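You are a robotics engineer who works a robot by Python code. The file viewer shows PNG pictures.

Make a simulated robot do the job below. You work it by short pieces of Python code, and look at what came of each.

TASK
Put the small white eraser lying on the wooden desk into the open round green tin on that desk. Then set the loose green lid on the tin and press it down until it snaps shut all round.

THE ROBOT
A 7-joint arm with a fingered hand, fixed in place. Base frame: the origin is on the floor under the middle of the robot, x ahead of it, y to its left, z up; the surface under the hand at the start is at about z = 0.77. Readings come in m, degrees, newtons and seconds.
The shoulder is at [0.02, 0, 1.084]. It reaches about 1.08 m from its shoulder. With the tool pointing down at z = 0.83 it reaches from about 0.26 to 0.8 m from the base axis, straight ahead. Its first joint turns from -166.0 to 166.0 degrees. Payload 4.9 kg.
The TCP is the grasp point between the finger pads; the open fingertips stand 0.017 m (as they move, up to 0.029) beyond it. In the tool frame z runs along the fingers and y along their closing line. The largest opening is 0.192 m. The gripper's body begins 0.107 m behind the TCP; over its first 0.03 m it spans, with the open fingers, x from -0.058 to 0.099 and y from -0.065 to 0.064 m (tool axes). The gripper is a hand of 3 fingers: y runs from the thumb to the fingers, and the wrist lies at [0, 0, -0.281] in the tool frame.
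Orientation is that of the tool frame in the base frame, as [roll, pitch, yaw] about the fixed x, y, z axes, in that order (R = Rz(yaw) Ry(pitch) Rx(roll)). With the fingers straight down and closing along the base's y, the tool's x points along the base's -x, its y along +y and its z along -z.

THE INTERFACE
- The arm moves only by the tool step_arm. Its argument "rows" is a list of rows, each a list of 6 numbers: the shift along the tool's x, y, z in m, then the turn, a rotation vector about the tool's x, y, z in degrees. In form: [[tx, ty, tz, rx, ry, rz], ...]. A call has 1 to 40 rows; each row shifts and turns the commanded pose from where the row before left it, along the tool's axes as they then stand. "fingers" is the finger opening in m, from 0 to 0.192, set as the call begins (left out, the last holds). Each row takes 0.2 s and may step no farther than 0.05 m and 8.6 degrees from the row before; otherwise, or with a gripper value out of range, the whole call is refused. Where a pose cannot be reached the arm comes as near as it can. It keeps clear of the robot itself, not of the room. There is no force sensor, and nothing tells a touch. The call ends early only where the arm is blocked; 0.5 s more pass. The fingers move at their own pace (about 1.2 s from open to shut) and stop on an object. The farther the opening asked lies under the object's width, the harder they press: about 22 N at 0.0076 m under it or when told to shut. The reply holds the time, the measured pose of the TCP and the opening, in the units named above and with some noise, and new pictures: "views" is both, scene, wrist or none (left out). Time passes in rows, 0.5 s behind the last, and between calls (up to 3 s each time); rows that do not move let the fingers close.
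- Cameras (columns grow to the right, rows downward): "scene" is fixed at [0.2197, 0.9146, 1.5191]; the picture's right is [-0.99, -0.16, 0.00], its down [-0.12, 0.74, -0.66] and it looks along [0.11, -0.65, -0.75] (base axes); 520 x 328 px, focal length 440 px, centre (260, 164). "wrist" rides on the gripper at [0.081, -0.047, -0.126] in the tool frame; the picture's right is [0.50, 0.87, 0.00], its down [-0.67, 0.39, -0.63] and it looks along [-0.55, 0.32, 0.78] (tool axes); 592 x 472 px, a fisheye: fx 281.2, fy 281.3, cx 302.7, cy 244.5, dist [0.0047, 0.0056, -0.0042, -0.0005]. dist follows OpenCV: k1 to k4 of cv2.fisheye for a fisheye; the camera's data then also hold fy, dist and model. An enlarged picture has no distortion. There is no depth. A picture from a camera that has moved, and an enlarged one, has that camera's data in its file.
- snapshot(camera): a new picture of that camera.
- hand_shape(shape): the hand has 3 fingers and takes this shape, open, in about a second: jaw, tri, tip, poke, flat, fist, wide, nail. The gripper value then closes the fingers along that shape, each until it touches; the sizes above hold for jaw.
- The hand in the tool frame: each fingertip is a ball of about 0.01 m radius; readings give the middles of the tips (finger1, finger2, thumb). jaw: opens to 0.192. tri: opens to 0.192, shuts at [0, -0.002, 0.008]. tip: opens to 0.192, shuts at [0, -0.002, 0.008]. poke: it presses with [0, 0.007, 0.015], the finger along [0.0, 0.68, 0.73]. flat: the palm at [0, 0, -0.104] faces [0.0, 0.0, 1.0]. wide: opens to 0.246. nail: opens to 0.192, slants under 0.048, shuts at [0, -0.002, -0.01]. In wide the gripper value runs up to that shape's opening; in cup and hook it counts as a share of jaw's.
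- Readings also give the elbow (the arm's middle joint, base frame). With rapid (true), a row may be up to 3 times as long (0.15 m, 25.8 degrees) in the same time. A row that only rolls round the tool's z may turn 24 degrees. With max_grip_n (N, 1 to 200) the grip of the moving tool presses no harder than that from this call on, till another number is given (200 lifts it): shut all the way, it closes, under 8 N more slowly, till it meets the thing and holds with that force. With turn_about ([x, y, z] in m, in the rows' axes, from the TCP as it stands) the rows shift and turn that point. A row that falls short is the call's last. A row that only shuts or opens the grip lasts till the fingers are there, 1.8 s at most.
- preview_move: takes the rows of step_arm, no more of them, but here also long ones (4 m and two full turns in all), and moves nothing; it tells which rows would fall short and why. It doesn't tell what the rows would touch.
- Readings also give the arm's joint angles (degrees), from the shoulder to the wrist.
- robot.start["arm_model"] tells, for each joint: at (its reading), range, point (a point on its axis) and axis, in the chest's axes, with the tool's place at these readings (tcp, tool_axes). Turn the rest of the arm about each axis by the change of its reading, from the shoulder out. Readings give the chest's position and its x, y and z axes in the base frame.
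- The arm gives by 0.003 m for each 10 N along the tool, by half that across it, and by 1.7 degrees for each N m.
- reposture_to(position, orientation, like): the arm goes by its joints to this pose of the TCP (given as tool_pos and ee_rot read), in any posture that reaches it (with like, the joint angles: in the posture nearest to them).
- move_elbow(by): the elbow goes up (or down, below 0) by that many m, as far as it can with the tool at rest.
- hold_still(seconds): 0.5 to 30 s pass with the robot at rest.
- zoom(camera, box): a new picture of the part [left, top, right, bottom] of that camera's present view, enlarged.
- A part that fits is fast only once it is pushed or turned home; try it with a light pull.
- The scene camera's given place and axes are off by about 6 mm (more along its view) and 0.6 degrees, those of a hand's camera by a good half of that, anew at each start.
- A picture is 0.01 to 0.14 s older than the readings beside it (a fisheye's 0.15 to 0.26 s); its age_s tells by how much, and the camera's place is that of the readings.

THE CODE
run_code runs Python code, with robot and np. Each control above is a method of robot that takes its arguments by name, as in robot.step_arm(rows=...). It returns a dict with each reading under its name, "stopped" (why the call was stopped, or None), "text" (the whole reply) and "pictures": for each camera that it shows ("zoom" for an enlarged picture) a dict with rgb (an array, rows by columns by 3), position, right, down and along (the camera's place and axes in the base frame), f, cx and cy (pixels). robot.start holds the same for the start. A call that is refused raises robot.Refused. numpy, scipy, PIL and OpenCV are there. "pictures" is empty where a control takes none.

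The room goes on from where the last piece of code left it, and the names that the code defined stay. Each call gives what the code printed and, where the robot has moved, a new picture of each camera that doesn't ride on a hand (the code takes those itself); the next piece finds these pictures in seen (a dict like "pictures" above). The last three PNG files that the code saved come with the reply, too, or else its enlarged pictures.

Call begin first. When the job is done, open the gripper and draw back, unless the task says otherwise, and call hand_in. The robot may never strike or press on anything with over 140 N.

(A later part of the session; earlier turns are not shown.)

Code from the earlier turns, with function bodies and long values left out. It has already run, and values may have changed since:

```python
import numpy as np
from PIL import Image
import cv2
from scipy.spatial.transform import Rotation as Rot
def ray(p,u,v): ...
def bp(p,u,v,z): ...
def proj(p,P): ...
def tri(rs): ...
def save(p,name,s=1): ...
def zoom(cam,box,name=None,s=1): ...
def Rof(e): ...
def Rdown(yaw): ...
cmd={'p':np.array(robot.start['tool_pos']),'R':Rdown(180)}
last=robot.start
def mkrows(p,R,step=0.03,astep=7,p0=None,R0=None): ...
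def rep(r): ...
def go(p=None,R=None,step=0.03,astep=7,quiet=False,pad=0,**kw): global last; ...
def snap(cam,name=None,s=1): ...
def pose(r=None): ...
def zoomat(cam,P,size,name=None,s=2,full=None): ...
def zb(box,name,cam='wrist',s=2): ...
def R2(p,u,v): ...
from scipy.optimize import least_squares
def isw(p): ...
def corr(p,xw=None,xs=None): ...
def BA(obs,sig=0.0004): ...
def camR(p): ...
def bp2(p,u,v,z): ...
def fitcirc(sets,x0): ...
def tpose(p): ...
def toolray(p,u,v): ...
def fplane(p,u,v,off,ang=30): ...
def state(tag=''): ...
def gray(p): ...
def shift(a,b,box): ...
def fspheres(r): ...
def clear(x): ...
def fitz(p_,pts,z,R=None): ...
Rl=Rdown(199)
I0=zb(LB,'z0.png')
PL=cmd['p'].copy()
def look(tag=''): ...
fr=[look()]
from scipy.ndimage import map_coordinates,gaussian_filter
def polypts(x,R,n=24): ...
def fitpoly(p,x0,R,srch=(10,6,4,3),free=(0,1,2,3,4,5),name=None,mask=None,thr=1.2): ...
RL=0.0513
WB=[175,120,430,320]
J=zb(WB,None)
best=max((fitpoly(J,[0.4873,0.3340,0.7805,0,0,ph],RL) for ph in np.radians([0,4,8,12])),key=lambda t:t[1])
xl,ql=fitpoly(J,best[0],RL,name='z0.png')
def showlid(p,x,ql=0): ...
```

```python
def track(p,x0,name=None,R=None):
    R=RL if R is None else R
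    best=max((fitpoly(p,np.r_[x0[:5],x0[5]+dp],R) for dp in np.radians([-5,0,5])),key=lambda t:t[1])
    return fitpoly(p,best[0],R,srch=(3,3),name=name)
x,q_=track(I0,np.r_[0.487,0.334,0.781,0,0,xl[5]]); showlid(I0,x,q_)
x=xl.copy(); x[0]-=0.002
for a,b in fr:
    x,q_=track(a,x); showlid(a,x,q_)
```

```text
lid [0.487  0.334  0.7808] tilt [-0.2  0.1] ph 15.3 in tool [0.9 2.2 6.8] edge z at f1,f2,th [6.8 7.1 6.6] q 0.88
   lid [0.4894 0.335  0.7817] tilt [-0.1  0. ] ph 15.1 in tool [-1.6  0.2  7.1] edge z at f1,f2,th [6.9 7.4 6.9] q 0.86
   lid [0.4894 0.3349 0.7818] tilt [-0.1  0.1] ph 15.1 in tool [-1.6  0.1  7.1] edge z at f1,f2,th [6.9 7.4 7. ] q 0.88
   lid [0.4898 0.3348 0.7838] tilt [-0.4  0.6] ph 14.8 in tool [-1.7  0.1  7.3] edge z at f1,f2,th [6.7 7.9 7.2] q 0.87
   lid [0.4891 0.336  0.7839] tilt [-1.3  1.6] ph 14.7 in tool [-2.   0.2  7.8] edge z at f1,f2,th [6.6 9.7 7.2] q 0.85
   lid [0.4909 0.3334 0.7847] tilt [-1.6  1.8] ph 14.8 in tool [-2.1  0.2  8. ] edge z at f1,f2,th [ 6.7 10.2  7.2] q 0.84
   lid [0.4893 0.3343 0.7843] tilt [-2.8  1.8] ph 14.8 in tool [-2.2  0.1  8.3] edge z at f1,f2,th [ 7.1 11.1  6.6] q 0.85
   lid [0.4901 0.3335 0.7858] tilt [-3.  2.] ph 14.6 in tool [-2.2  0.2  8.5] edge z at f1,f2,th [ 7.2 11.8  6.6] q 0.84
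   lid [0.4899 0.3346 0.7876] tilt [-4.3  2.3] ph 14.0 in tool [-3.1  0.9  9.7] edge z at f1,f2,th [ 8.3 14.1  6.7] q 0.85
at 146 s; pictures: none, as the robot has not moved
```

```python
def L(tag='',name=None):
    global xl,J,xt
    state(tag); J=zb(WB,None); tp,Rt=tpose(J)
    x0=xl.copy()
    if xt is not None: x0[:3]=tp+Rt@xt
    xl,q_=track(J,x0,name); showlid(J,xl,q_); xt=Rt.T@(xl[:3]-tp); return xt
xt=None
c=L(); 
PL=cmd['p']+Rl@np.r_[c[:2],0]
go([PL[0],PL[1],0.7902],pad=2,quiet=True); xt=None; c=L()
PL=cmd['p']+Rl@np.r_[c[:2],0]*(np.linalg.norm(c[:2])>0.0005)
go([PL[0],PL[1],0.7895],fingers=0.106,pad=3,quiet=True); xt=None; c=L()
go([PL[0],PL[1],0.787],step=0.0008,fingers=0.0,max_grip_n=9,pad=6,quiet=True); L('grip')
for z in (0.789,0.7905,0.792,0.794):
    go([PL[0],PL[1],z],pad=2,quiet=True); L(name='z0.png')
    if last['finger_gap']<0.092: go(fingers=0.11,pad=3); break
zoom('scene',[140,150,230,200],'z1.png',2);
```

```text
cmd [0.4873 0.3337 0.79  ] cam-cmd [-0.2 -1.1 -0. ] read-cmd [1.1 0.1 0.4] [-1.7988e+02 -1.0000e-02 -1.6077e+02] 0.1097 [[56.5, 32.3, 7.6], [-56.6, 33.6, 7.9], [0.1, -64.7, 8.0]]
   lid [0.4893 0.3338 0.7819] tilt [-0.3  0.2] ph 13.6 in tool [-2.5  0.5  8.1] edge z at f1,f2,th [8.  8.3 8. ] q 0.97
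 cmd [0.4895 0.3349 0.7902] cam-cmd [1.2 0.4 0.1] read-cmd [-1.1 -0.6 -0.6] [-1.7994e+02  1.1000e-01 -1.6078e+02] 0.1097 [[56.5, 32.3, 7.6], [-56.6, 33.6, 7.9], [0.1, -64.7, 8.0]]
   lid [0.4907 0.3349 0.7826] tilt [-0.2  0.1] ph 13.8 in tool [ 0.1 -0.4  7.7] edge z at f1,f2,th [7.6 8.  7.6] q 0.98
 cmd [0.4895 0.3349 0.7895] cam-cmd [1.1 0.3 0.7] read-cmd [-1.2 -0.7  0.1] [-1.7994e+02  1.1000e-01 -1.6078e+02] 0.1058 [[54.4, 31.1, 6.7], [-54.2, 30.5, 8.0], [0.2, -62.1, 8.0]]
   lid [0.4909 0.335  0.7827] tilt [-0.2  0.1] ph 13.9 in tool [-0.2 -0.3  7.5] edge z at f1,f2,th [7.4 7.8 7.4] q 0.95
grip cmd [0.4895 0.3349 0.787 ] cam-cmd [1.6 0.3 2.7] read-cmd [1.9 0.6 3. ] [-179.94    0.38 -160.78] 0.0976 [[50.3, 29.0, 6.1], [-51.2, 29.2, 6.5], [0.3, -57.6, 7.7]]
   lid [0.4912 0.3361 0.7821] tilt [-0.1  0.1] ph 13.6 in tool [-0.4  0.8  7.6] edge z at f1,f2,th [7.2 8.  7.6] q 0.84
 cmd [0.4895 0.3349 0.789 ] cam-cmd [1.4 0.5 1.1] read-cmd [1.6 0.8 1.3] [-179.92    0.32 -160.77] 0.0974 [[50.0, 29.7, 7.0], [-51.2, 29.2, 6.5], [0.3, -57.6, 7.7]]
   lid [0.4912 0.3362 0.7822] tilt [-0.1  0.1] ph 13.2 in tool [-0.5  0.7  7.9] edge z at f1,f2,th [7.6 8.3 7.9] q 0.84
 cmd [0.4895 0.3349 0.7905] cam-cmd [0.1 0.1 0.8] read-cmd [ 0.8 -0.3  0. ] [-179.82    0.21 -160.74] 0.0967 [[50.0, 29.7, 7.0], [-51.2, 29.2, 6.5], [0.3, -57.6, 7.7]]
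   lid [0.49   0.3358 0.7829] tilt [-0.3  0.1] ph 13.2 in tool [-0.6  0.7  8.4] edge z at f1,f2,th [8.1 8.7 8.4] q 0.82
 cmd [0.4895 0.3349 0.792 ] cam-cmd [ 0.1 -1.  -0.6] read-cmd [-0.3  0.1 -1.5] [-1.7988e+02  1.7000e-01 -1.6083e+02] 0.0969 [[51.6, 28.7, 6.7], [-49.7, 29.5, 6.4], [0.3, -57.6, 7.7]]
   lid [0.4899 0.3343 0.7825] tilt [-0.1  0.6] ph 13.1 in tool [-0.4  0.3  8.9] edge z at f1,f2,th [8.2 9.4 9.2] q 0.83
 cmd [0.4895 0.3349 0.794 ] cam-cmd [1.  2.4 1.9] read-cmd [2.1 0.5 2.4] [ 1.7987e+02  1.0000e-01 -1.6071e+02] 0.0853 [[45.9, 25.1, 6.9], [-43.4, 25.0, 6.7], [0.5, -49.0, 6.6]]
   lid [0.4915 0.3365 0.7807] tilt [0.7 1.7] ph 12.6 in tool [-0.6 -1.1 15.2] edge z at f1,f2,th [13.6 15.9 16.2] q 0.46
t 155.2 pos [0.4895, 0.3347, 0.7924] rot [-179.9, 0.1, -160.8] gap 0.1112 err mm [ 0.  -0.2 -1.6] stopped None
at 155 s; pictures: scene, z0.png, z1.png
```

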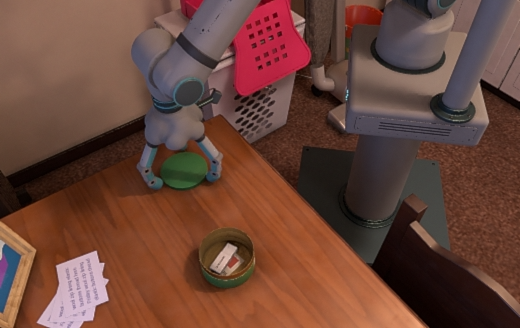

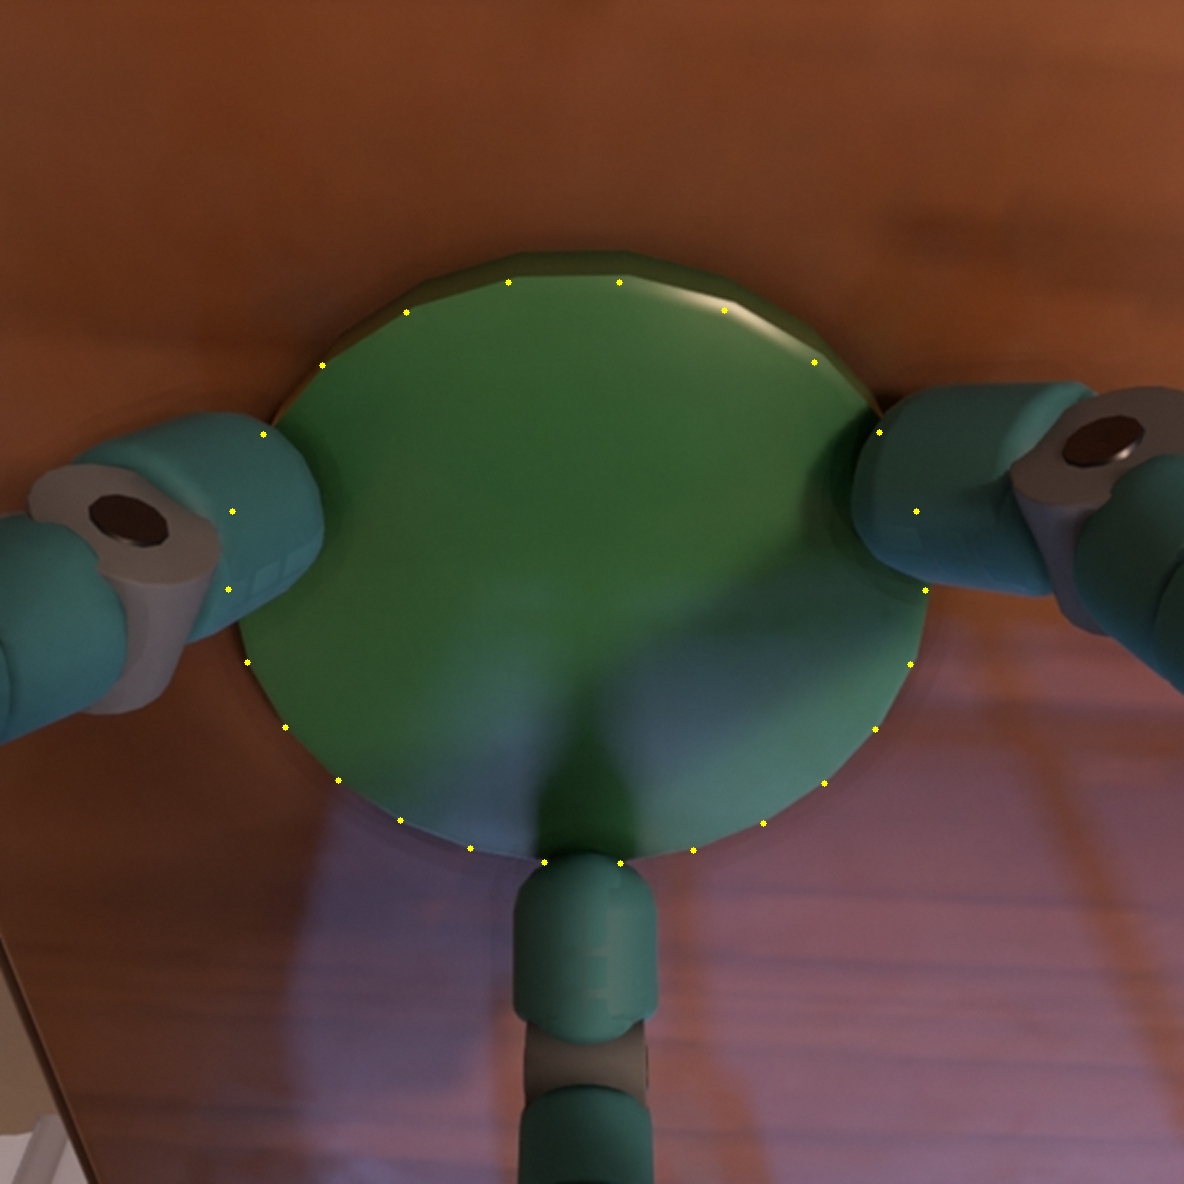

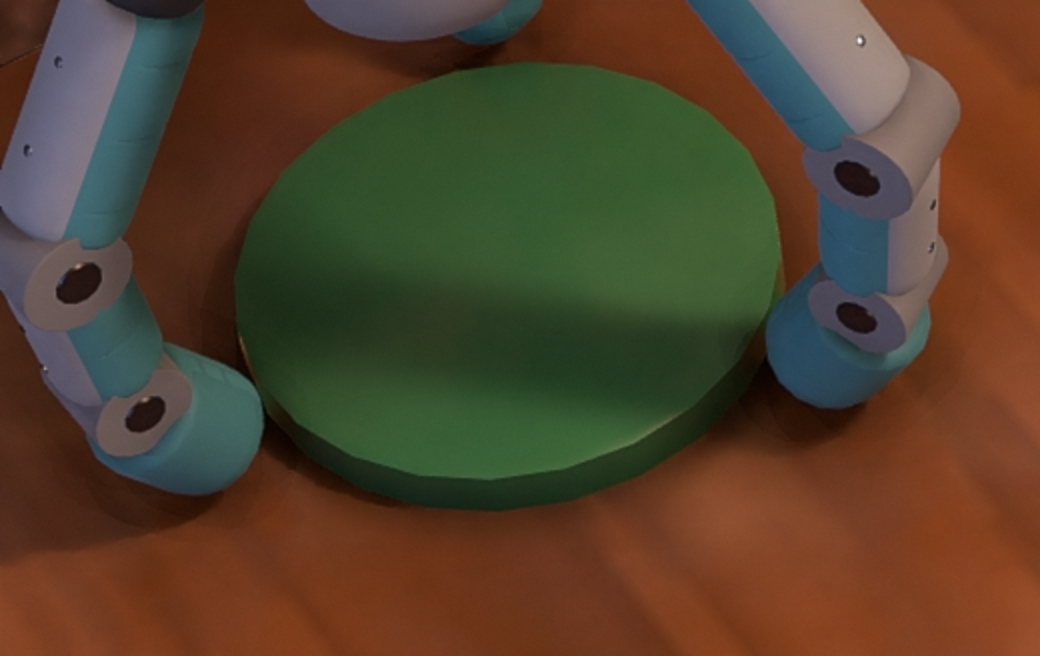

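```python
def recentre():
    global xt,PL,xl
    go([cmd['p'][0],cmd['p'][1],0.7915],fingers=0.112,pad=3,quiet=True)
    for i in range(3):
        xt=None; xl[2:5]=[0.782,0,0]; c=L('centre')
        if np.linalg.norm(c[:2])<0.0006: break
        PL=cmd['p']+Rl@np.r_[c[:2],0]; go([PL[0],PL[1],0.7905],pad=2,quiet=True)
    PL=cmd['p'].copy(); xt=None
def lifttest(zs=(0.789,0.7905,0.792,0.794)):
    for z in zs:
        go([PL[0],PL[1],z],pad=2,quiet=True); c=L(name='z0.png')
        if last['finger_gap']<0.094 or c[2]>0.0095: print('slip'); return False
    return True
xl[:2]=[0.491,0.336]
recentre()
go([PL[0],PL[1],0.7895],fingers=0.105,pad=3,quiet=True); L()
go([PL[0],PL[1],0.786],step=0.001,pad=1,quiet=True); L('down')
go(fingers=0.0,max_grip_n=3,pad=7,quiet=True); L('grip')
ok=lifttest()
zoom('scene',[140,150,230,200],'z1.png',2);
```

```text
centre cmd [0.4895 0.3349 0.7915] cam-cmd [ 0.4 -1.4 -0.8] read-cmd [ 1.7 -2.4  0.5] [-1.7998e+02  4.0000e-02 -1.6082e+02] 0.1118 [[57.4, 33.0, 8.2], [-57.0, 32.1, 7.2], [-0.3, -66.8, 7.5]]
   lid [0.4898 0.3351 0.7818] tilt [-0.2  0.2] ph 12.6 in tool [-0.4  1.5  8.9] edge z at f1,f2,th [8.7 9.2 8.8] q 0.99
centre cmd [0.4894 0.3365 0.7905] cam-cmd [ 0.6 -1.2 -0.8] read-cmd [ 0.4 -0.8  0.6] [-1.7991e+02  2.0000e-02 -1.6073e+02] 0.1118 [[57.4, 33.0, 8.2], [-57.0, 32.1, 7.2], [-0.3, -66.8, 7.5]]
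   lid [0.4902 0.3347 0.7819] tilt [-0.2  0.2] ph 12.5 in tool [ 0.  -0.6  7.7] edge z at f1,f2,th [7.5 8.  7.6] q 0.99
 cmd [0.4894 0.3365 0.7895] cam-cmd [ 0.7 -1.2 -0. ] read-cmd [ 0.5 -0.8  1.4] [-1.7991e+02  2.0000e-02 -1.6074e+02] 0.1045 [[53.9, 31.0, 7.2], [-54.2, 31.2, 6.9], [-0.4, -62.8, 7.7]]
   lid [0.4903 0.335  0.7817] tilt [-0.2  0.1] ph 12.5 in tool [-0.1 -0.3  7.7] edge z at f1,f2,th [7.6 7.9 7.7] q 0.9
down cmd [0.4894 0.3365 0.786 ] cam-cmd [-1.   0.9  3.2] read-cmd [0.  0.  2.8] [ 179.83    0.19 -160.75] 0.105 [[53.9, 31.0, 7.2], [-53.9, 31.3, 7.7], [-0.4, -62.8, 7.7]]
   lid [0.4885 0.3375 0.7823] tilt [-0.2  0.2] ph 12.5 in tool [-0.1  0.   6.9] edge z at f1,f2,th [6.7 7.4 6.7] q 0.94
grip cmd [0.4894 0.3365 0.786 ] cam-cmd [-0.6  0.7  2.8] read-cmd [-0.4  0.1  2.6] [ 1.7975e+02  5.0000e-02 -1.6076e+02] 0.0994 [[52.0, 29.9, 6.8], [-52.2, 30.3, 6.9], [0.1, -59.6, 7.7]]
   lid [0.4885 0.3391 0.782 ] tilt [-0.1  0.1] ph 12.4 in tool [-0.4  1.9  6.8] edge z at f1,f2,th [6.8 7.1 6.5] q 0.88
 cmd [0.4894 0.3365 0.789 ] cam-cmd [-0.6 -1.6  0.7] read-cmd [ 1.1  0.  -0.1] [ 1.7997e+02 -4.0000e-02 -1.6076e+02] 0.0996 [[52.9, 30.3, 8.4], [-52.2, 30.3, 6.9], [0.1, -59.6, 7.7]]
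   lid [0.4886 0.3368 0.7827] tilt [-0.2  0.1] ph 12.4 in tool [-0.4  2.   7. ] edge z at f1,f2,th [6.9 7.2 6.8] q 0.87
 cmd [0.4894 0.3365 0.7905] cam-cmd [0.3 1.2 1.2] read-cmd [ 0.5 -0.8  0.3] [-1.7995e+02  1.6000e-01 -1.6083e+02] 0.0987 [[51.6, 30.5, 8.1], [-51.5, 29.4, 7.5], [0.9, -56.9, 7.7]]
   lid [0.4898 0.3394 0.7841] tilt [-0.1  0.2] ph 12.8 in tool [-0.7  1.6  7.5] edge z at f1,f2,th [7.3 7.8 7.6] q 0.87
 cmd [0.4894 0.3365 0.792 ] cam-cmd [-0.8  0.7 -0.3] read-cmd [ 0.2  0.3 -0.8] [-1.7996e+02  2.0000e-02 -1.6089e+02] 0.0973 [[51.1, 29.8, 8.0], [-50.7, 30.1, 6.7], [0.9, -56.9, 7.7]]
   lid [0.4892 0.3388 0.7823] tilt [-0.1  0.3] ph 12.2 in tool [-1.1  1.3  9.4] edge z at f1,f2,th [9.2 9.7 9.4] q 0.84
 cmd [0.4894 0.3365 0.794 ] cam-cmd [ 1.5 -0.1  1.8] read-cmd [0.9 0.4 1.7] [-1.7998e+02  9.0000e-02 -1.6085e+02] 0.0912 [[48.9, 27.9, 8.3], [-48.9, 28.6, 8.0], [0.0, -54.3, 7.8]]
   lid [0.4913 0.3373 0.7828] tilt [-0.1  0.2] ph 11.4 in tool [-0.7  0.8 13. ] edge z at f1,f2,th [12.8 13.3 12.9] q 0.79
slip
at 164 s; pictures: scene, z0.png, z1.png
```

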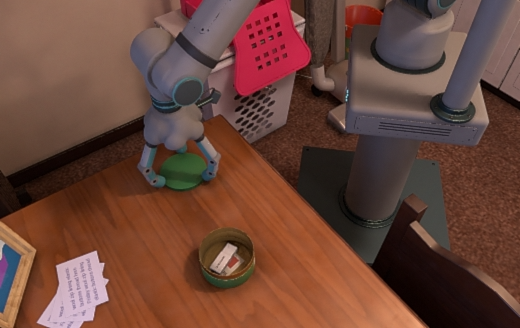

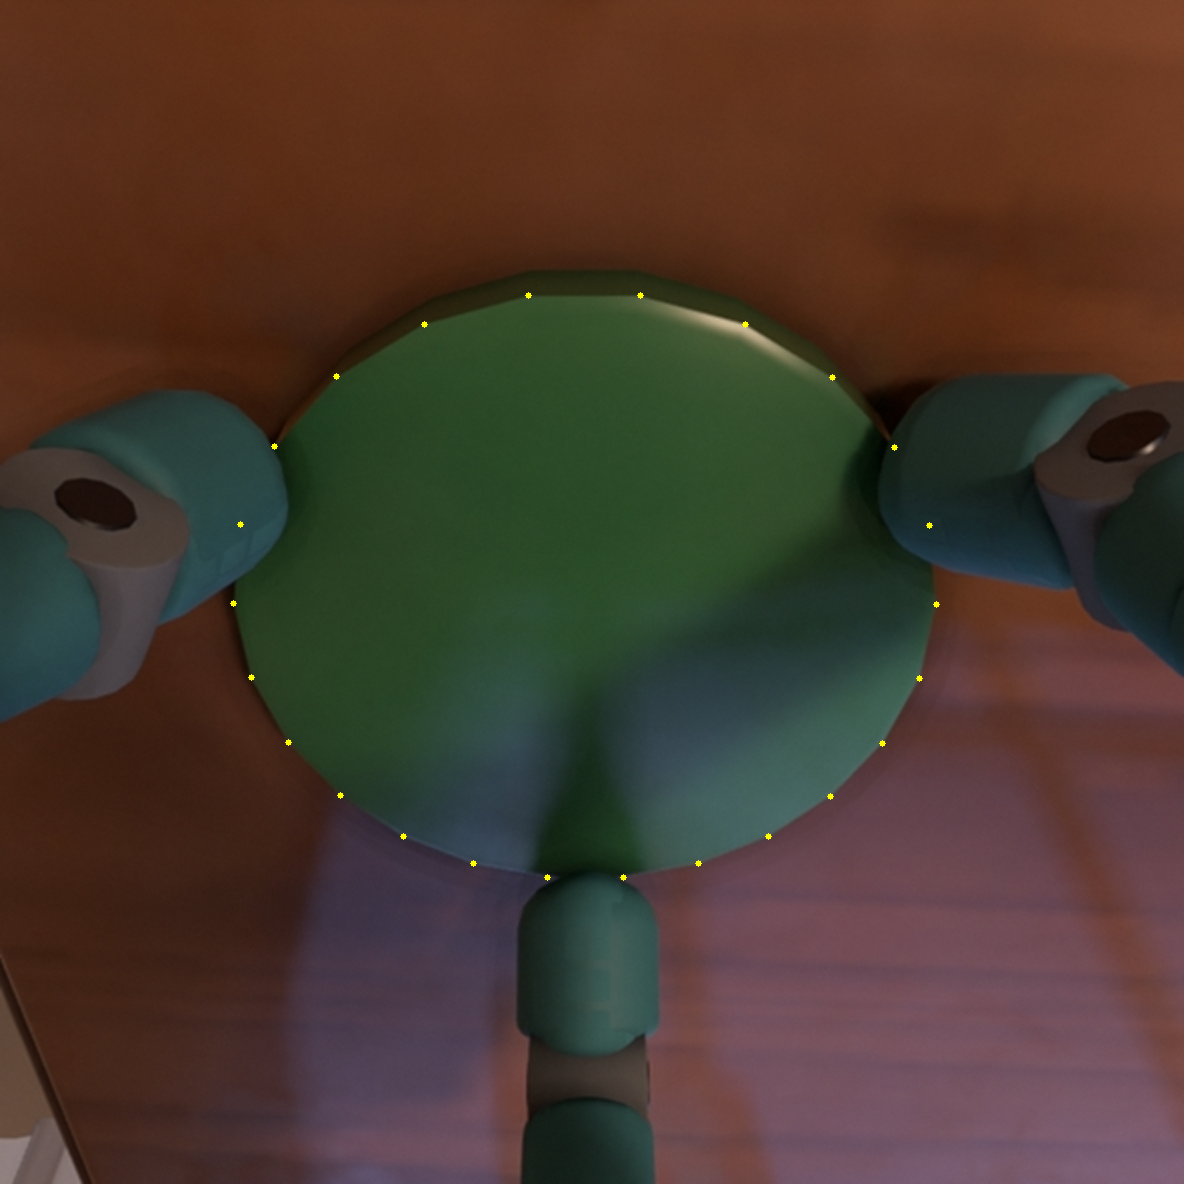

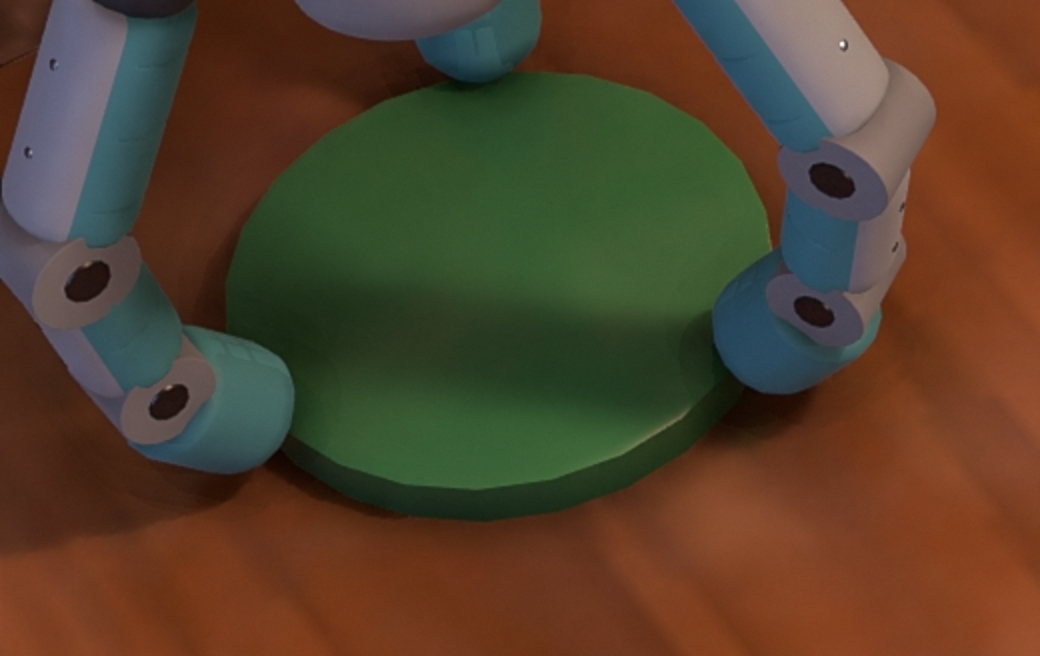

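```python
go(fingers=0.118,pad=4,quiet=True)
go([PL[0],PL[1],0.86],step=0.015,pad=2,quiet=True)
w=state(); save(w,'w.png',2); Wk=w
K=zoom('scene',[120,90,380,290],'s.png',2)
```

```text
cmd [0.4894 0.3365 0.86  ] cam-cmd [ 1.5 -0.2  0.8] read-cmd [1.5 0.2 0.8] [-1.7994e+02  5.0000e-02 -1.6077e+02] 0.1188 [[59.5, 34.4, 8.3], [-59.6, 35.2, 8.1], [-0.2, -68.9, 8.1]]
at 168 s; pictures: scene, w.png, s.png
```

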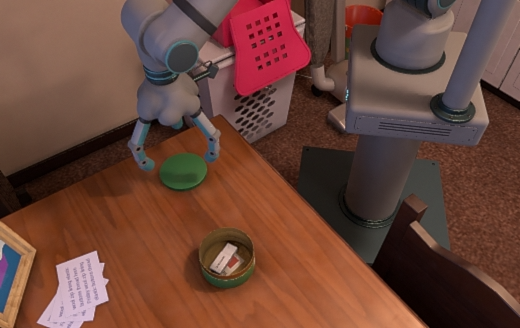

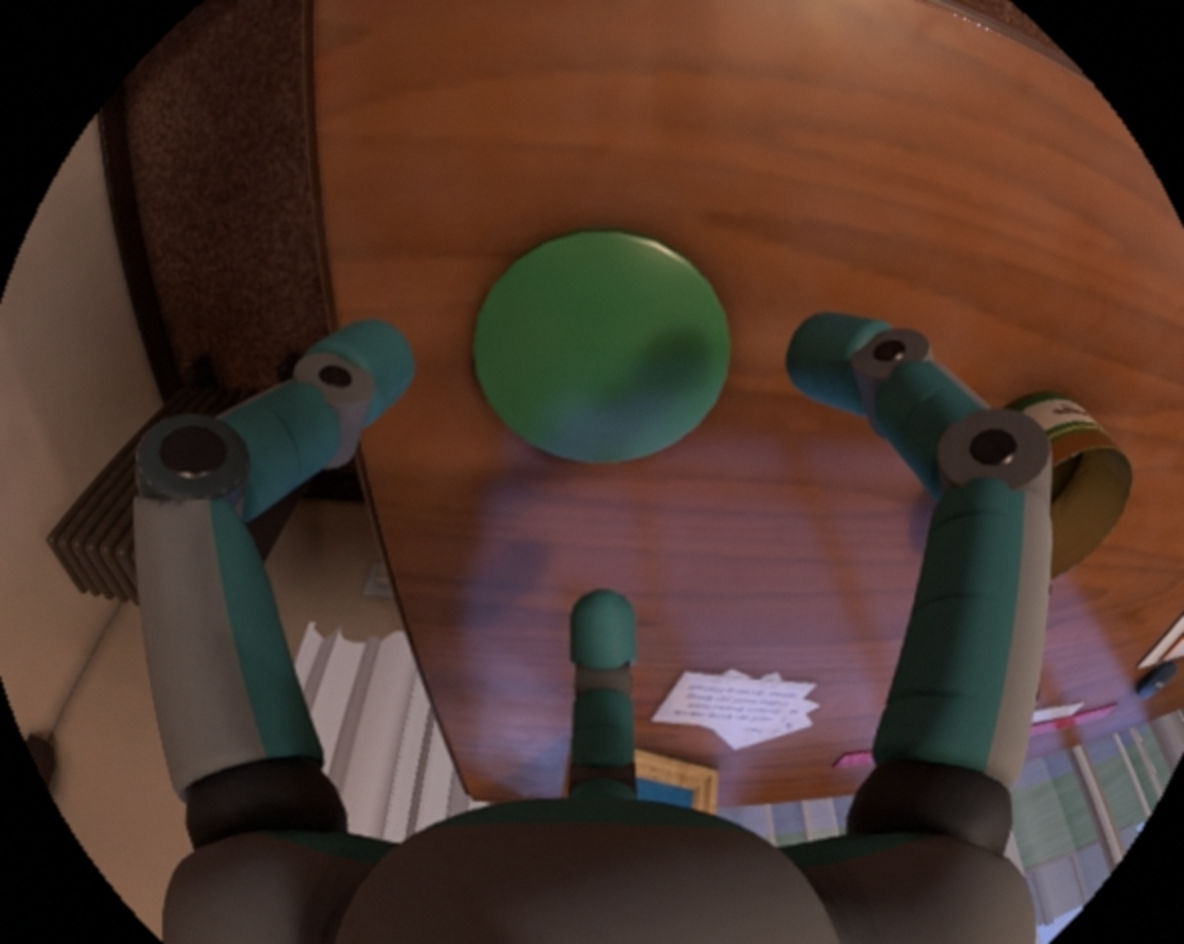

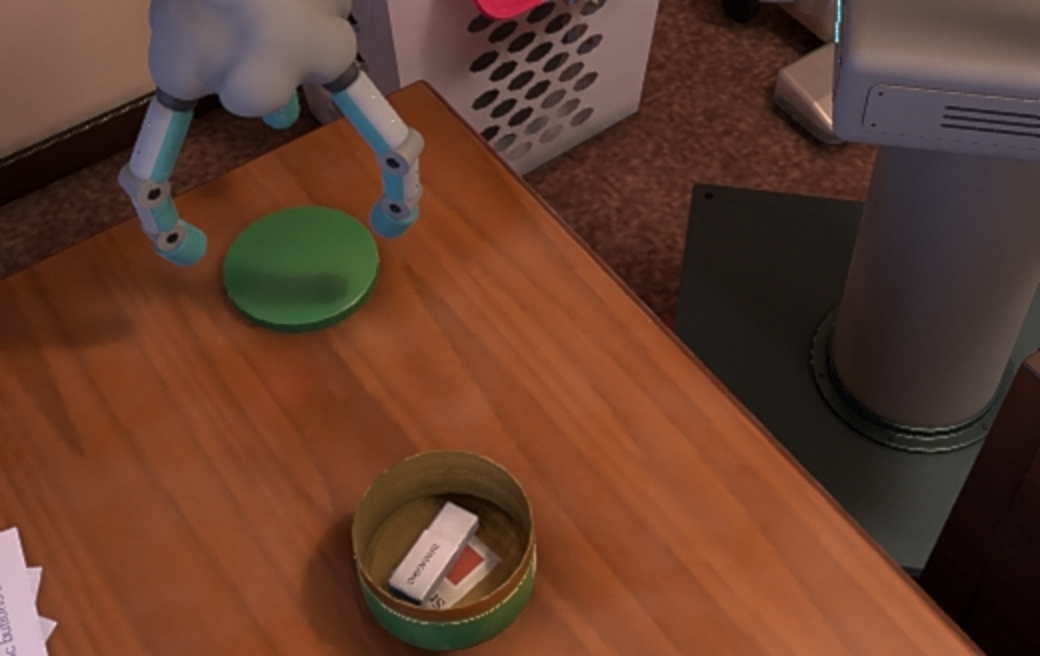

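```python
for u,v in [(425,80),(522,177),(675,333),(830,493),(985,656),(0,283),(200,187)]: print(np.round(bp2(K,u,v,0.772),4))
a=bp2(K,522,177,0.772)[:2]; b=bp2(K,985,656,0.772)[:2]; td=(b-a)/np.linalg.norm(b-a); nd=np.array([-td[1],td[0]])
print('normal',nd,np.degrees(np.arctan2(nd[1],nd[0]))%360, 'lid dist',(a-xl[:2])@nd)
foot=xl[:2]+((a-xl[:2])@nd)*nd+0.03*td; print(foot)
psi=np.degrees(np.arctan2(nd[1],nd[0]))%360-30; Rn=Rdown(psi)
go(np.r_[foot-0.02*nd,0.86],Rn,step=0.025,quiet=True)
go(np.r_[foot-0.02*nd,0.815],pad=2,step=0.015,quiet=True); w=state(); save(w,'w.png',2)
M_=zb([150,100,450,330],'z0.png')
```

```text
[0.4524 0.1416 0.772 ]
[0.3617 0.2287 0.772 ]
[0.2386 0.3491 0.772 ]
[0.1342 0.4525 0.772 ]
[0.0459 0.5419 0.772 ]
[0.689  0.3814 0.772 ]
[0.5851 0.2755 0.772 ]
normal [-0.70415722 -0.71004409] 225.23850271258166 lid dist 0.16835116378160223
[0.35145464 0.23884792]
 cmd [0.3655 0.253  0.815 ] cam-cmd [-1.2 -0.3 -1.5] read-cmd [-0.3 -0.  -0.6] [-179.98   -0.18 -164.66] 0.1188 [[59.5, 34.4, 8.3], [-59.6, 35.2, 8.1], [-0.2, -68.9, 8.1]]
at 171 s; pictures: scene, w.png, z0.png
```

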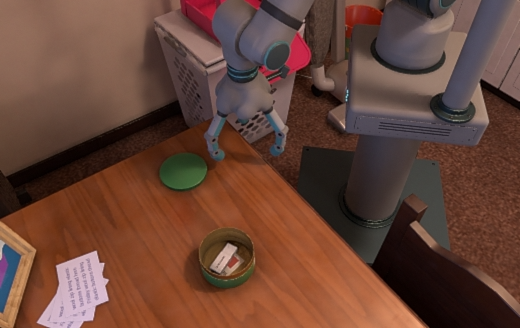

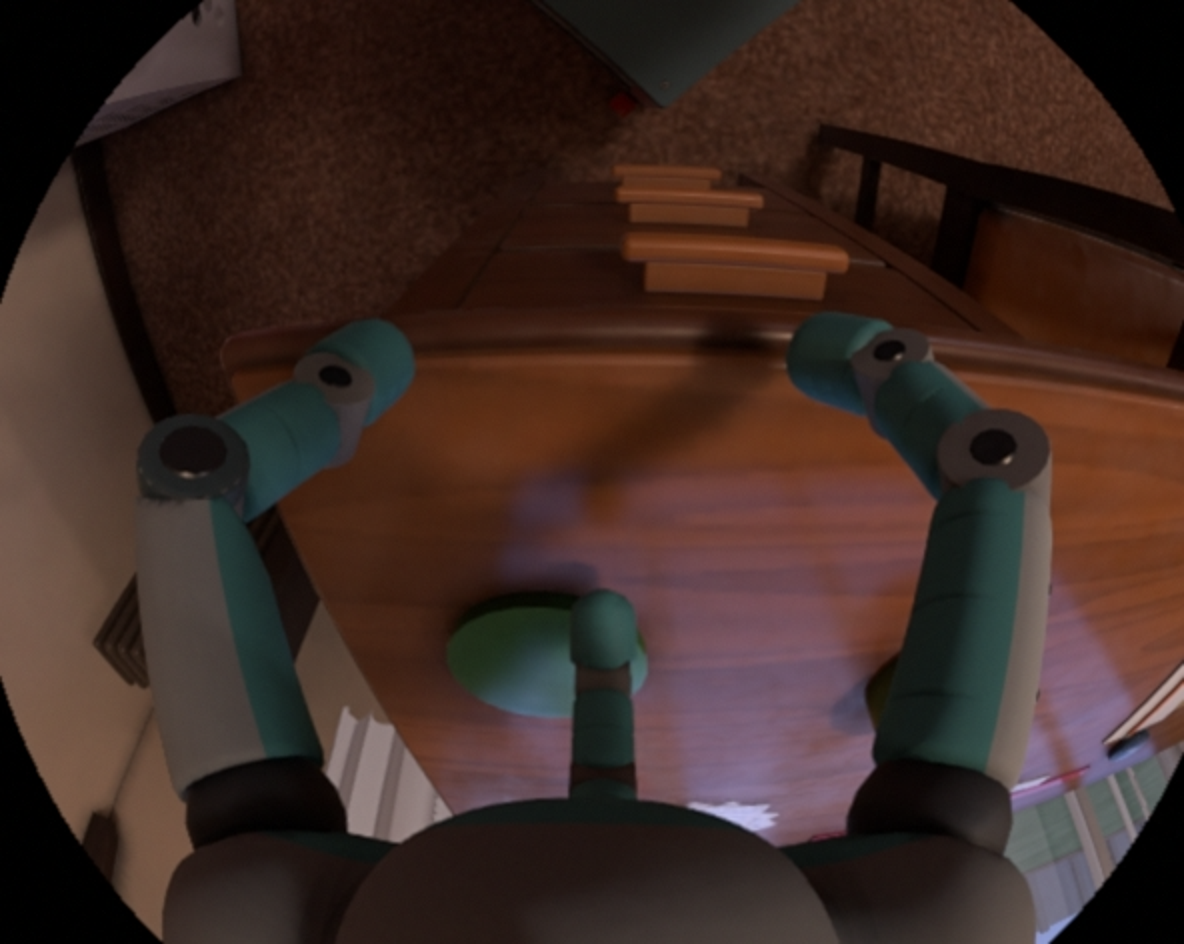

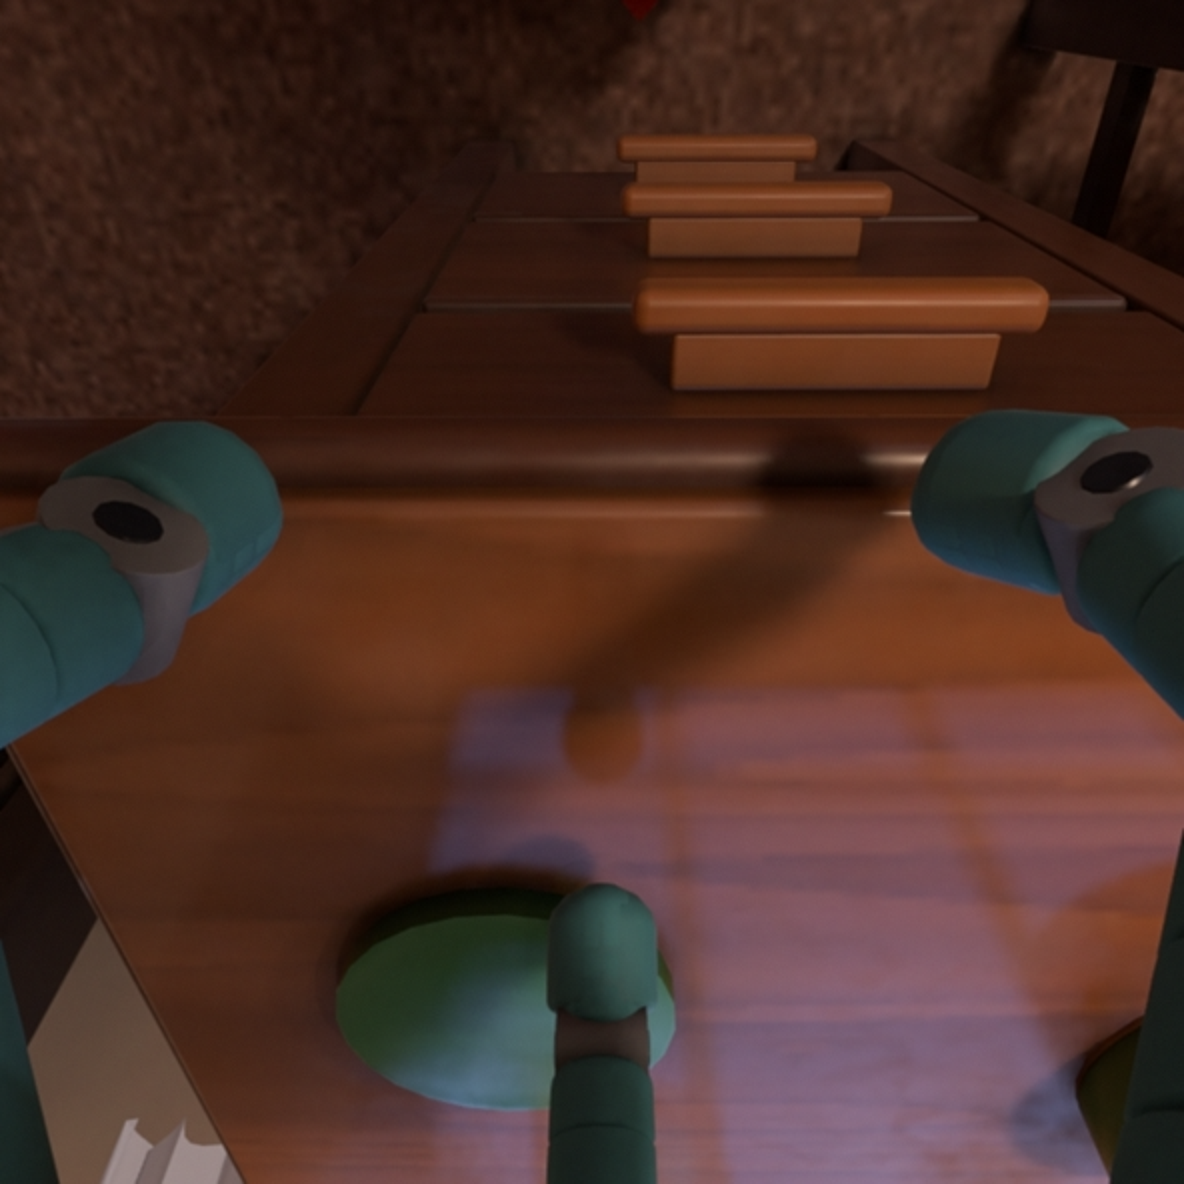

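```python
for (u,v,z) in [(592,522,0.772),(592,495,0.768),(592,417,0.772),(592,417,0.76),(592,417,0.75),(300,520,0.772),(880,522,0.772)]:
    print(v,z,round((bp2(M_,u,v,z)[:2]-foot)@nd*1000,1))
K2=zoom('scene',[225,110,310,190],'s.png',2)
# probe: tool tilted 5 deg so the two outer tips are lowest
ax=np.r_[td,0]
def Rtilt(deg):  # outer side down
    R=Rot.from_rotvec(np.radians(deg)*np.cross([0,0,1.],np.r_[nd,0])).as_matrix()@Rn
    return R
def tipsW(r=None):
    r=last if r is None else r
    return np.array(r['fingertips'])@cmd['R'].T+cmd['p']
go(fingers=0.102,pad=3,quiet=True)
go(np.r_[foot-0.018*nd,0.80],Rtilt(5),pad=2,quiet=True); state()
T=tipsW(); print((T[:,:2]-foot)@nd*1000,T[:,2])
for z in (0.795,0.793,0.791,0.789,0.787,0.7855):
    go(np.r_[foot-0.018*nd,z],pad=2,quiet=True); state(); T=tipsW(); print('    ',np.round((T[:,:2]-foot)@nd*1000,1),np.round(T[:,2],4))
    if (tpose(snap('wrist'))[0][2]-z)>0.0028: break
K3=zoom('scene',[195,100,310,190],'s2.png',2)
```

```text
522 0.772 -5.4
495 0.768 -1.4
417 0.772 15.8
417 0.76 11.5
417 0.75 7.9
520 0.772 -4.9
522 0.772 -5.5
 cmd [0.3641 0.2516 0.8   ] cam-cmd [0.8 0.6 0.7] read-cmd [ 1.  -0.6 -0.1] [ 177.7     4.29 -164.74] 0.1022 [[52.2, 29.9, 6.1], [-52.8, 30.3, 7.6], [0.1, -61.4, 8.1]]
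[ 11.60974083 -79.30687287  11.96348871] [0.79128618 0.79773463 0.78924759]
 cmd [0.3641 0.2516 0.795 ] cam-cmd [ 1.6 -0.4 -1.5] read-cmd [ 0.5 -0.9 -1.5] [ 177.62    4.33 -164.73] 0.1022 [[52.2, 29.9, 6.1], [-52.8, 30.3, 7.6], [0.1, -61.4, 8.1]]
     [ 11.6 -79.3  12. ] [0.7863 0.7927 0.7842]
 cmd [0.3641 0.2516 0.793 ] cam-cmd [ 0.5 -0.2 -0.9] read-cmd [-0.5  0.3 -0.8] [ 177.66    4.35 -164.77] 0.1022 [[52.2, 29.9, 6.1], [-52.8, 30.3, 7.6], [0.1, -61.4, 8.1]]
     [ 11.6 -79.3  12. ] [0.7843 0.7907 0.7822]
 cmd [0.3641 0.2516 0.791 ] cam-cmd [ 0.5  1.2 -0.7] read-cmd [-0.3  0.3 -0.7] [ 177.66    4.3  -164.79] 0.1022 [[52.2, 29.9, 6.1], [-52.8, 30.3, 7.6], [0.1, -61.4, 8.1]]
     [ 11.6 -79.3  12. ] [0.7823 0.7887 0.7802]
 cmd [0.3641 0.2516 0.789 ] cam-cmd [-0.2  0.7  0.1] read-cmd [ 0.4  0.2 -0.4] [ 177.64    4.4  -164.75] 0.1022 [[52.2, 29.9, 6.1], [-52.8, 30.3, 7.6], [0.1, -61.4, 8.1]]
     [ 11.6 -79.3  12. ] [0.7803 0.7867 0.7782]
 cmd [0.3641 0.2516 0.787 ] cam-cmd [ 1.5 -0.4  1.8] read-cmd [ 0.5  0.3 -0.9] [ 177.72    4.38 -164.8 ] 0.1022 [[52.2, 29.9, 6.1], [-52.8, 30.3, 7.6], [0.1, -61.4, 8.1]]
     [ 11.6 -79.3  12. ] [0.7783 0.7847 0.7762]
 cmd [0.3641 0.2516 0.7855] cam-cmd [1.4 0.6 0.5] read-cmd [-0.4  1.4 -0.2] [ 177.61    4.34 -164.76] 0.1022 [[52.2, 29.9, 6.1], [-52.8, 30.3, 7.6], [0.1, -61.4, 8.1]]
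     [ 11.6 -79.3  12. ] [0.7768 0.7832 0.7747]
at 177 s; pictures: scene, s.png, s2.png
```

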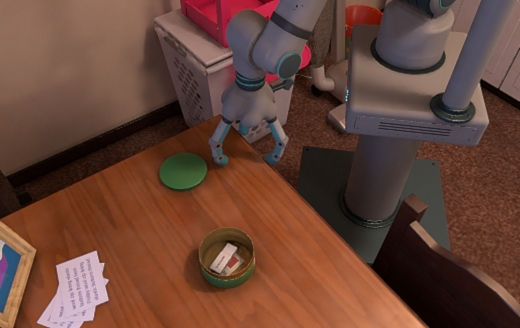

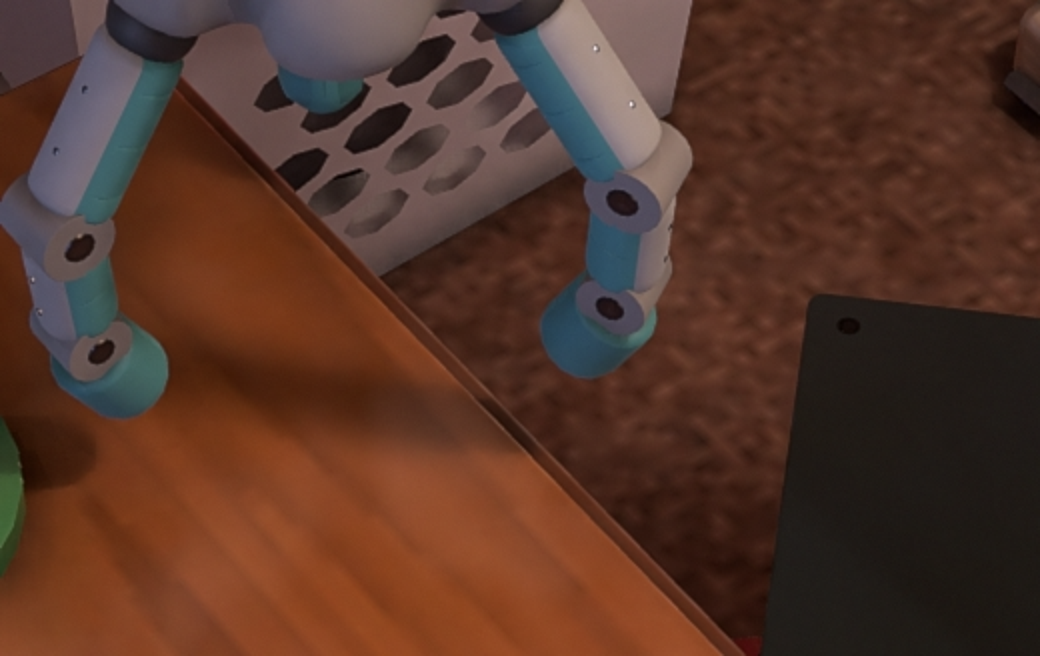

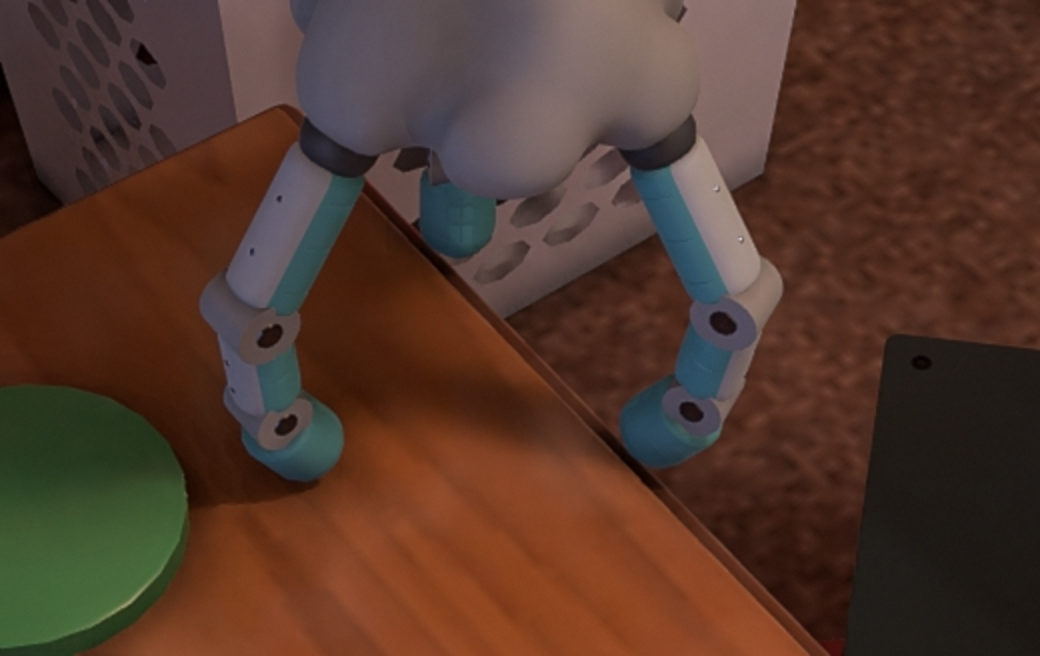

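```python
go(np.r_[cmd['p'][:2],0.82],step=0.012,quiet=True)
go(np.r_[0.490,0.337,0.82],Rn,step=0.025,fingers=0.120,pad=2,quiet=True)
Rl=Rn
go([0.490,0.337,0.797],step=0.01,pad=2,quiet=True)
xt=None; xl[:5]=[0.4905,0.3375,0.782,0,0]; c=L()
PL=cmd['p']+Rl@np.r_[c[:2],0]
go([PL[0],PL[1],0.7903],step=0.004,pad=1,quiet=True)
go(fingers=0.1045,pad=3,quiet=True); xt=None; c=L()
tgt=foot-0.06*nd
go(np.r_[tgt,0.7903],step=0.008,pad=2,quiet=True); c=L(name='z0.png')
print('lid inside edge mm',-(xl[:2]-foot)@nd*1000)
```

```text
cmd [0.49  0.337 0.797] cam-cmd [-0.7 -1.  -0.6] read-cmd [ 0.9 -1.2 -1.7] [-1.7969e+02 -1.3000e-01 -1.6461e+02] 0.1195 [[60.2, 34.3, 8.5], [-61.4, 35.3, 8.0], [-0.1, -70.4, 7.9]]
   lid [0.4899 0.337  0.7812] tilt [-0.3  0.3] ph 11.9 in tool [-0.9  0.9 15.1] edge z at f1,f2,th [14.9 15.3 15.2] q 0.95
 cmd [0.4906 0.3381 0.7903] cam-cmd [-0.9  0.8 -0.6] read-cmd [ 0.5 -0.   0. ] [-1.7969e+02 -1.1000e-01 -1.6460e+02] 0.1046 [[53.7, 31.6, 8.5], [-53.1, 31.4, 8.4], [0.1, -62.0, 7.5]]
   lid [0.49   0.3387 0.7813] tilt [-0.3  0.2] ph 11.4 in tool [-0.1 -0.3  8.3] edge z at f1,f2,th [8.1 8.4 8.4] q 0.85
 cmd [0.3937 0.2815 0.7903] cam-cmd [1.7 0.9 0.6] read-cmd [ 1.6 -0.8 -1.3] [-1.7975e+02  4.0000e-02 -1.6464e+02] 0.1047 [[53.7, 31.6, 8.5], [-53.1, 31.4, 8.4], [0.1, -62.0, 7.5]]
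   lid [0.3989 0.282  0.7829] tilt [-0.2  0.1] ph 8.0 in tool [-3.3 -1.2  8. ] edge z at f1,f2,th [7.8 8.2 8.1] q 0.91
lid inside edge mm 64.0726926649394
at 187 s; pictures: scene, z0.png
```

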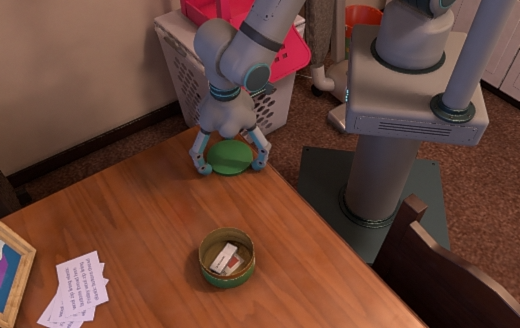

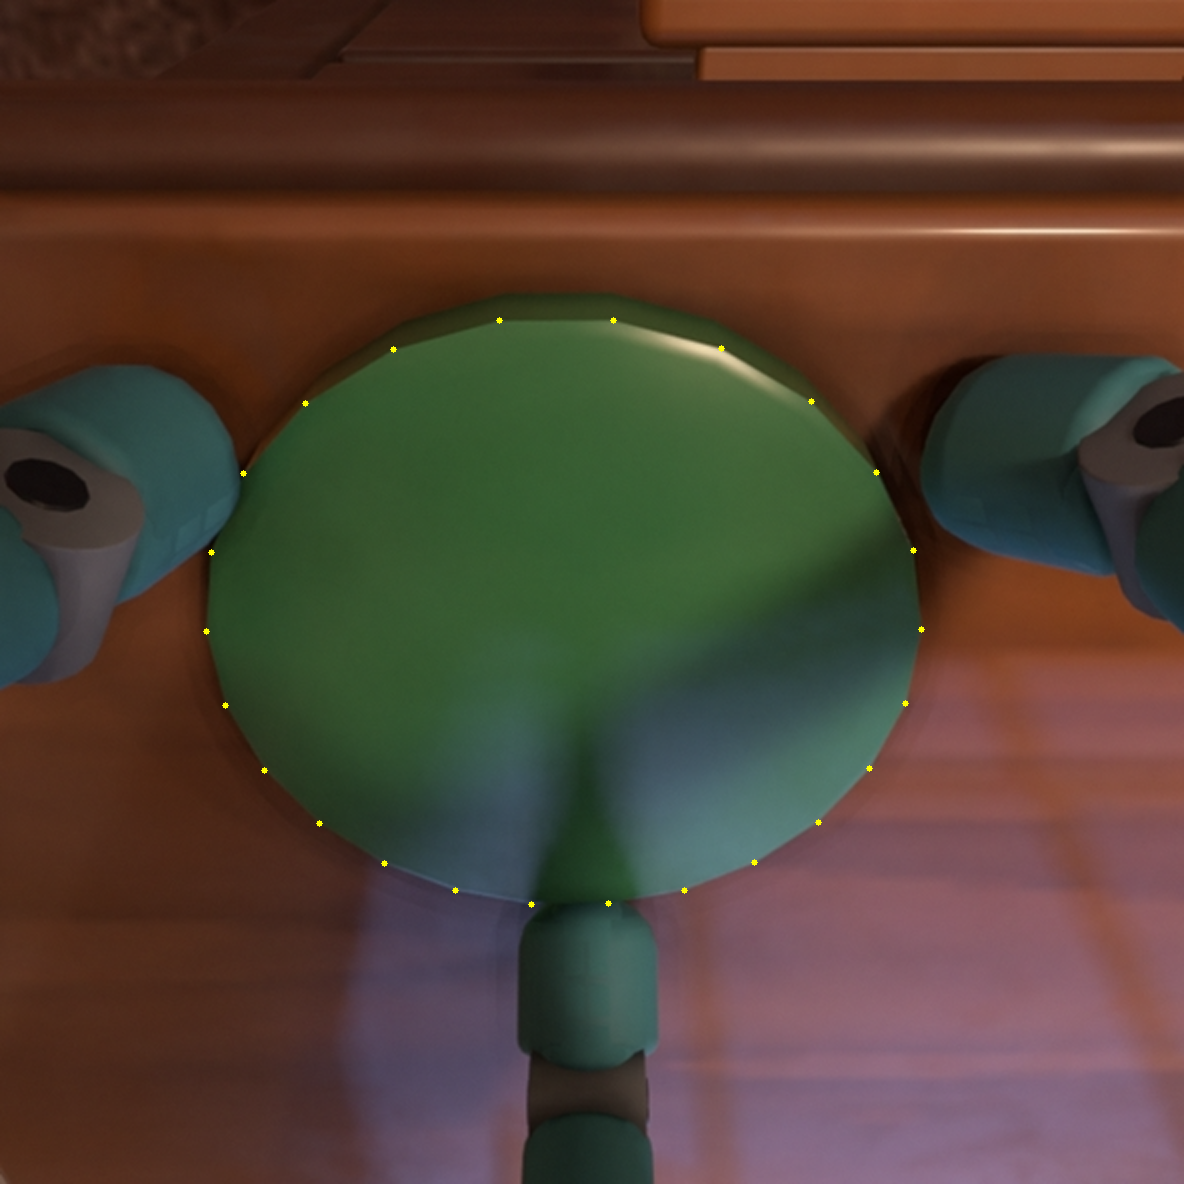

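```python
print('flat end',(bp2(J,592,238,0.772)[:2]-foot)@nd*1000,'slab side',(bp2(J,592,197,0.769)[:2]-foot)@nd*1000)
go(cmd['p']+np.r_[0.030*nd,0],step=0.005,pad=2,quiet=True); c=L(); din=-(xl[:2]-foot)@nd; print(din)
go(cmd['p']+np.r_[(din-0.0205)*nd,0],step=0.003,pad=2,quiet=True); c=L(name='z0.png'); din=-(xl[:2]-foot)@nd; print(din)
SB=[195,110,295,180]
zoom('scene',SB,'s.png',2);
```

```text
flat end -7.113665221562042 slab side -3.1690606390323333
 cmd [0.3726 0.2601 0.7903] cam-cmd [ 0.6  0.6 -0.9] read-cmd [1.4 0.1 0.1] [-179.7    -0.   -164.71] 0.1049 [[53.7, 31.6, 8.5], [-53.1, 31.4, 8.4], [0.1, -62.0, 7.5]]
   lid [0.3772 0.2609 0.7818] tilt [-0.3  0.2] ph 7.8 in tool [-3.9 -0.9  7.6] edge z at f1,f2,th [7.4 7.8 7.7] q 0.91
0.03379265250241814
 cmd [0.3632 0.2507 0.7903] cam-cmd [ 0.3  1.6 -1.6] read-cmd [0.9 0.4 1.2] [-1.7969e+02 -1.2000e-01 -1.6472e+02] 0.1045 [[53.7, 31.6, 8.5], [-53.1, 31.4, 8.4], [0.1, -62.0, 7.5]]
   lid [0.3668 0.2522 0.7806] tilt [-0.3  0.2] ph 7.5 in tool [-3.2 -1.   8.1] edge z at f1,f2,th [7.9 8.1 8.2] q 0.91
0.020283513684232955
at 191 s; pictures: scene, z0.png, s.png
```

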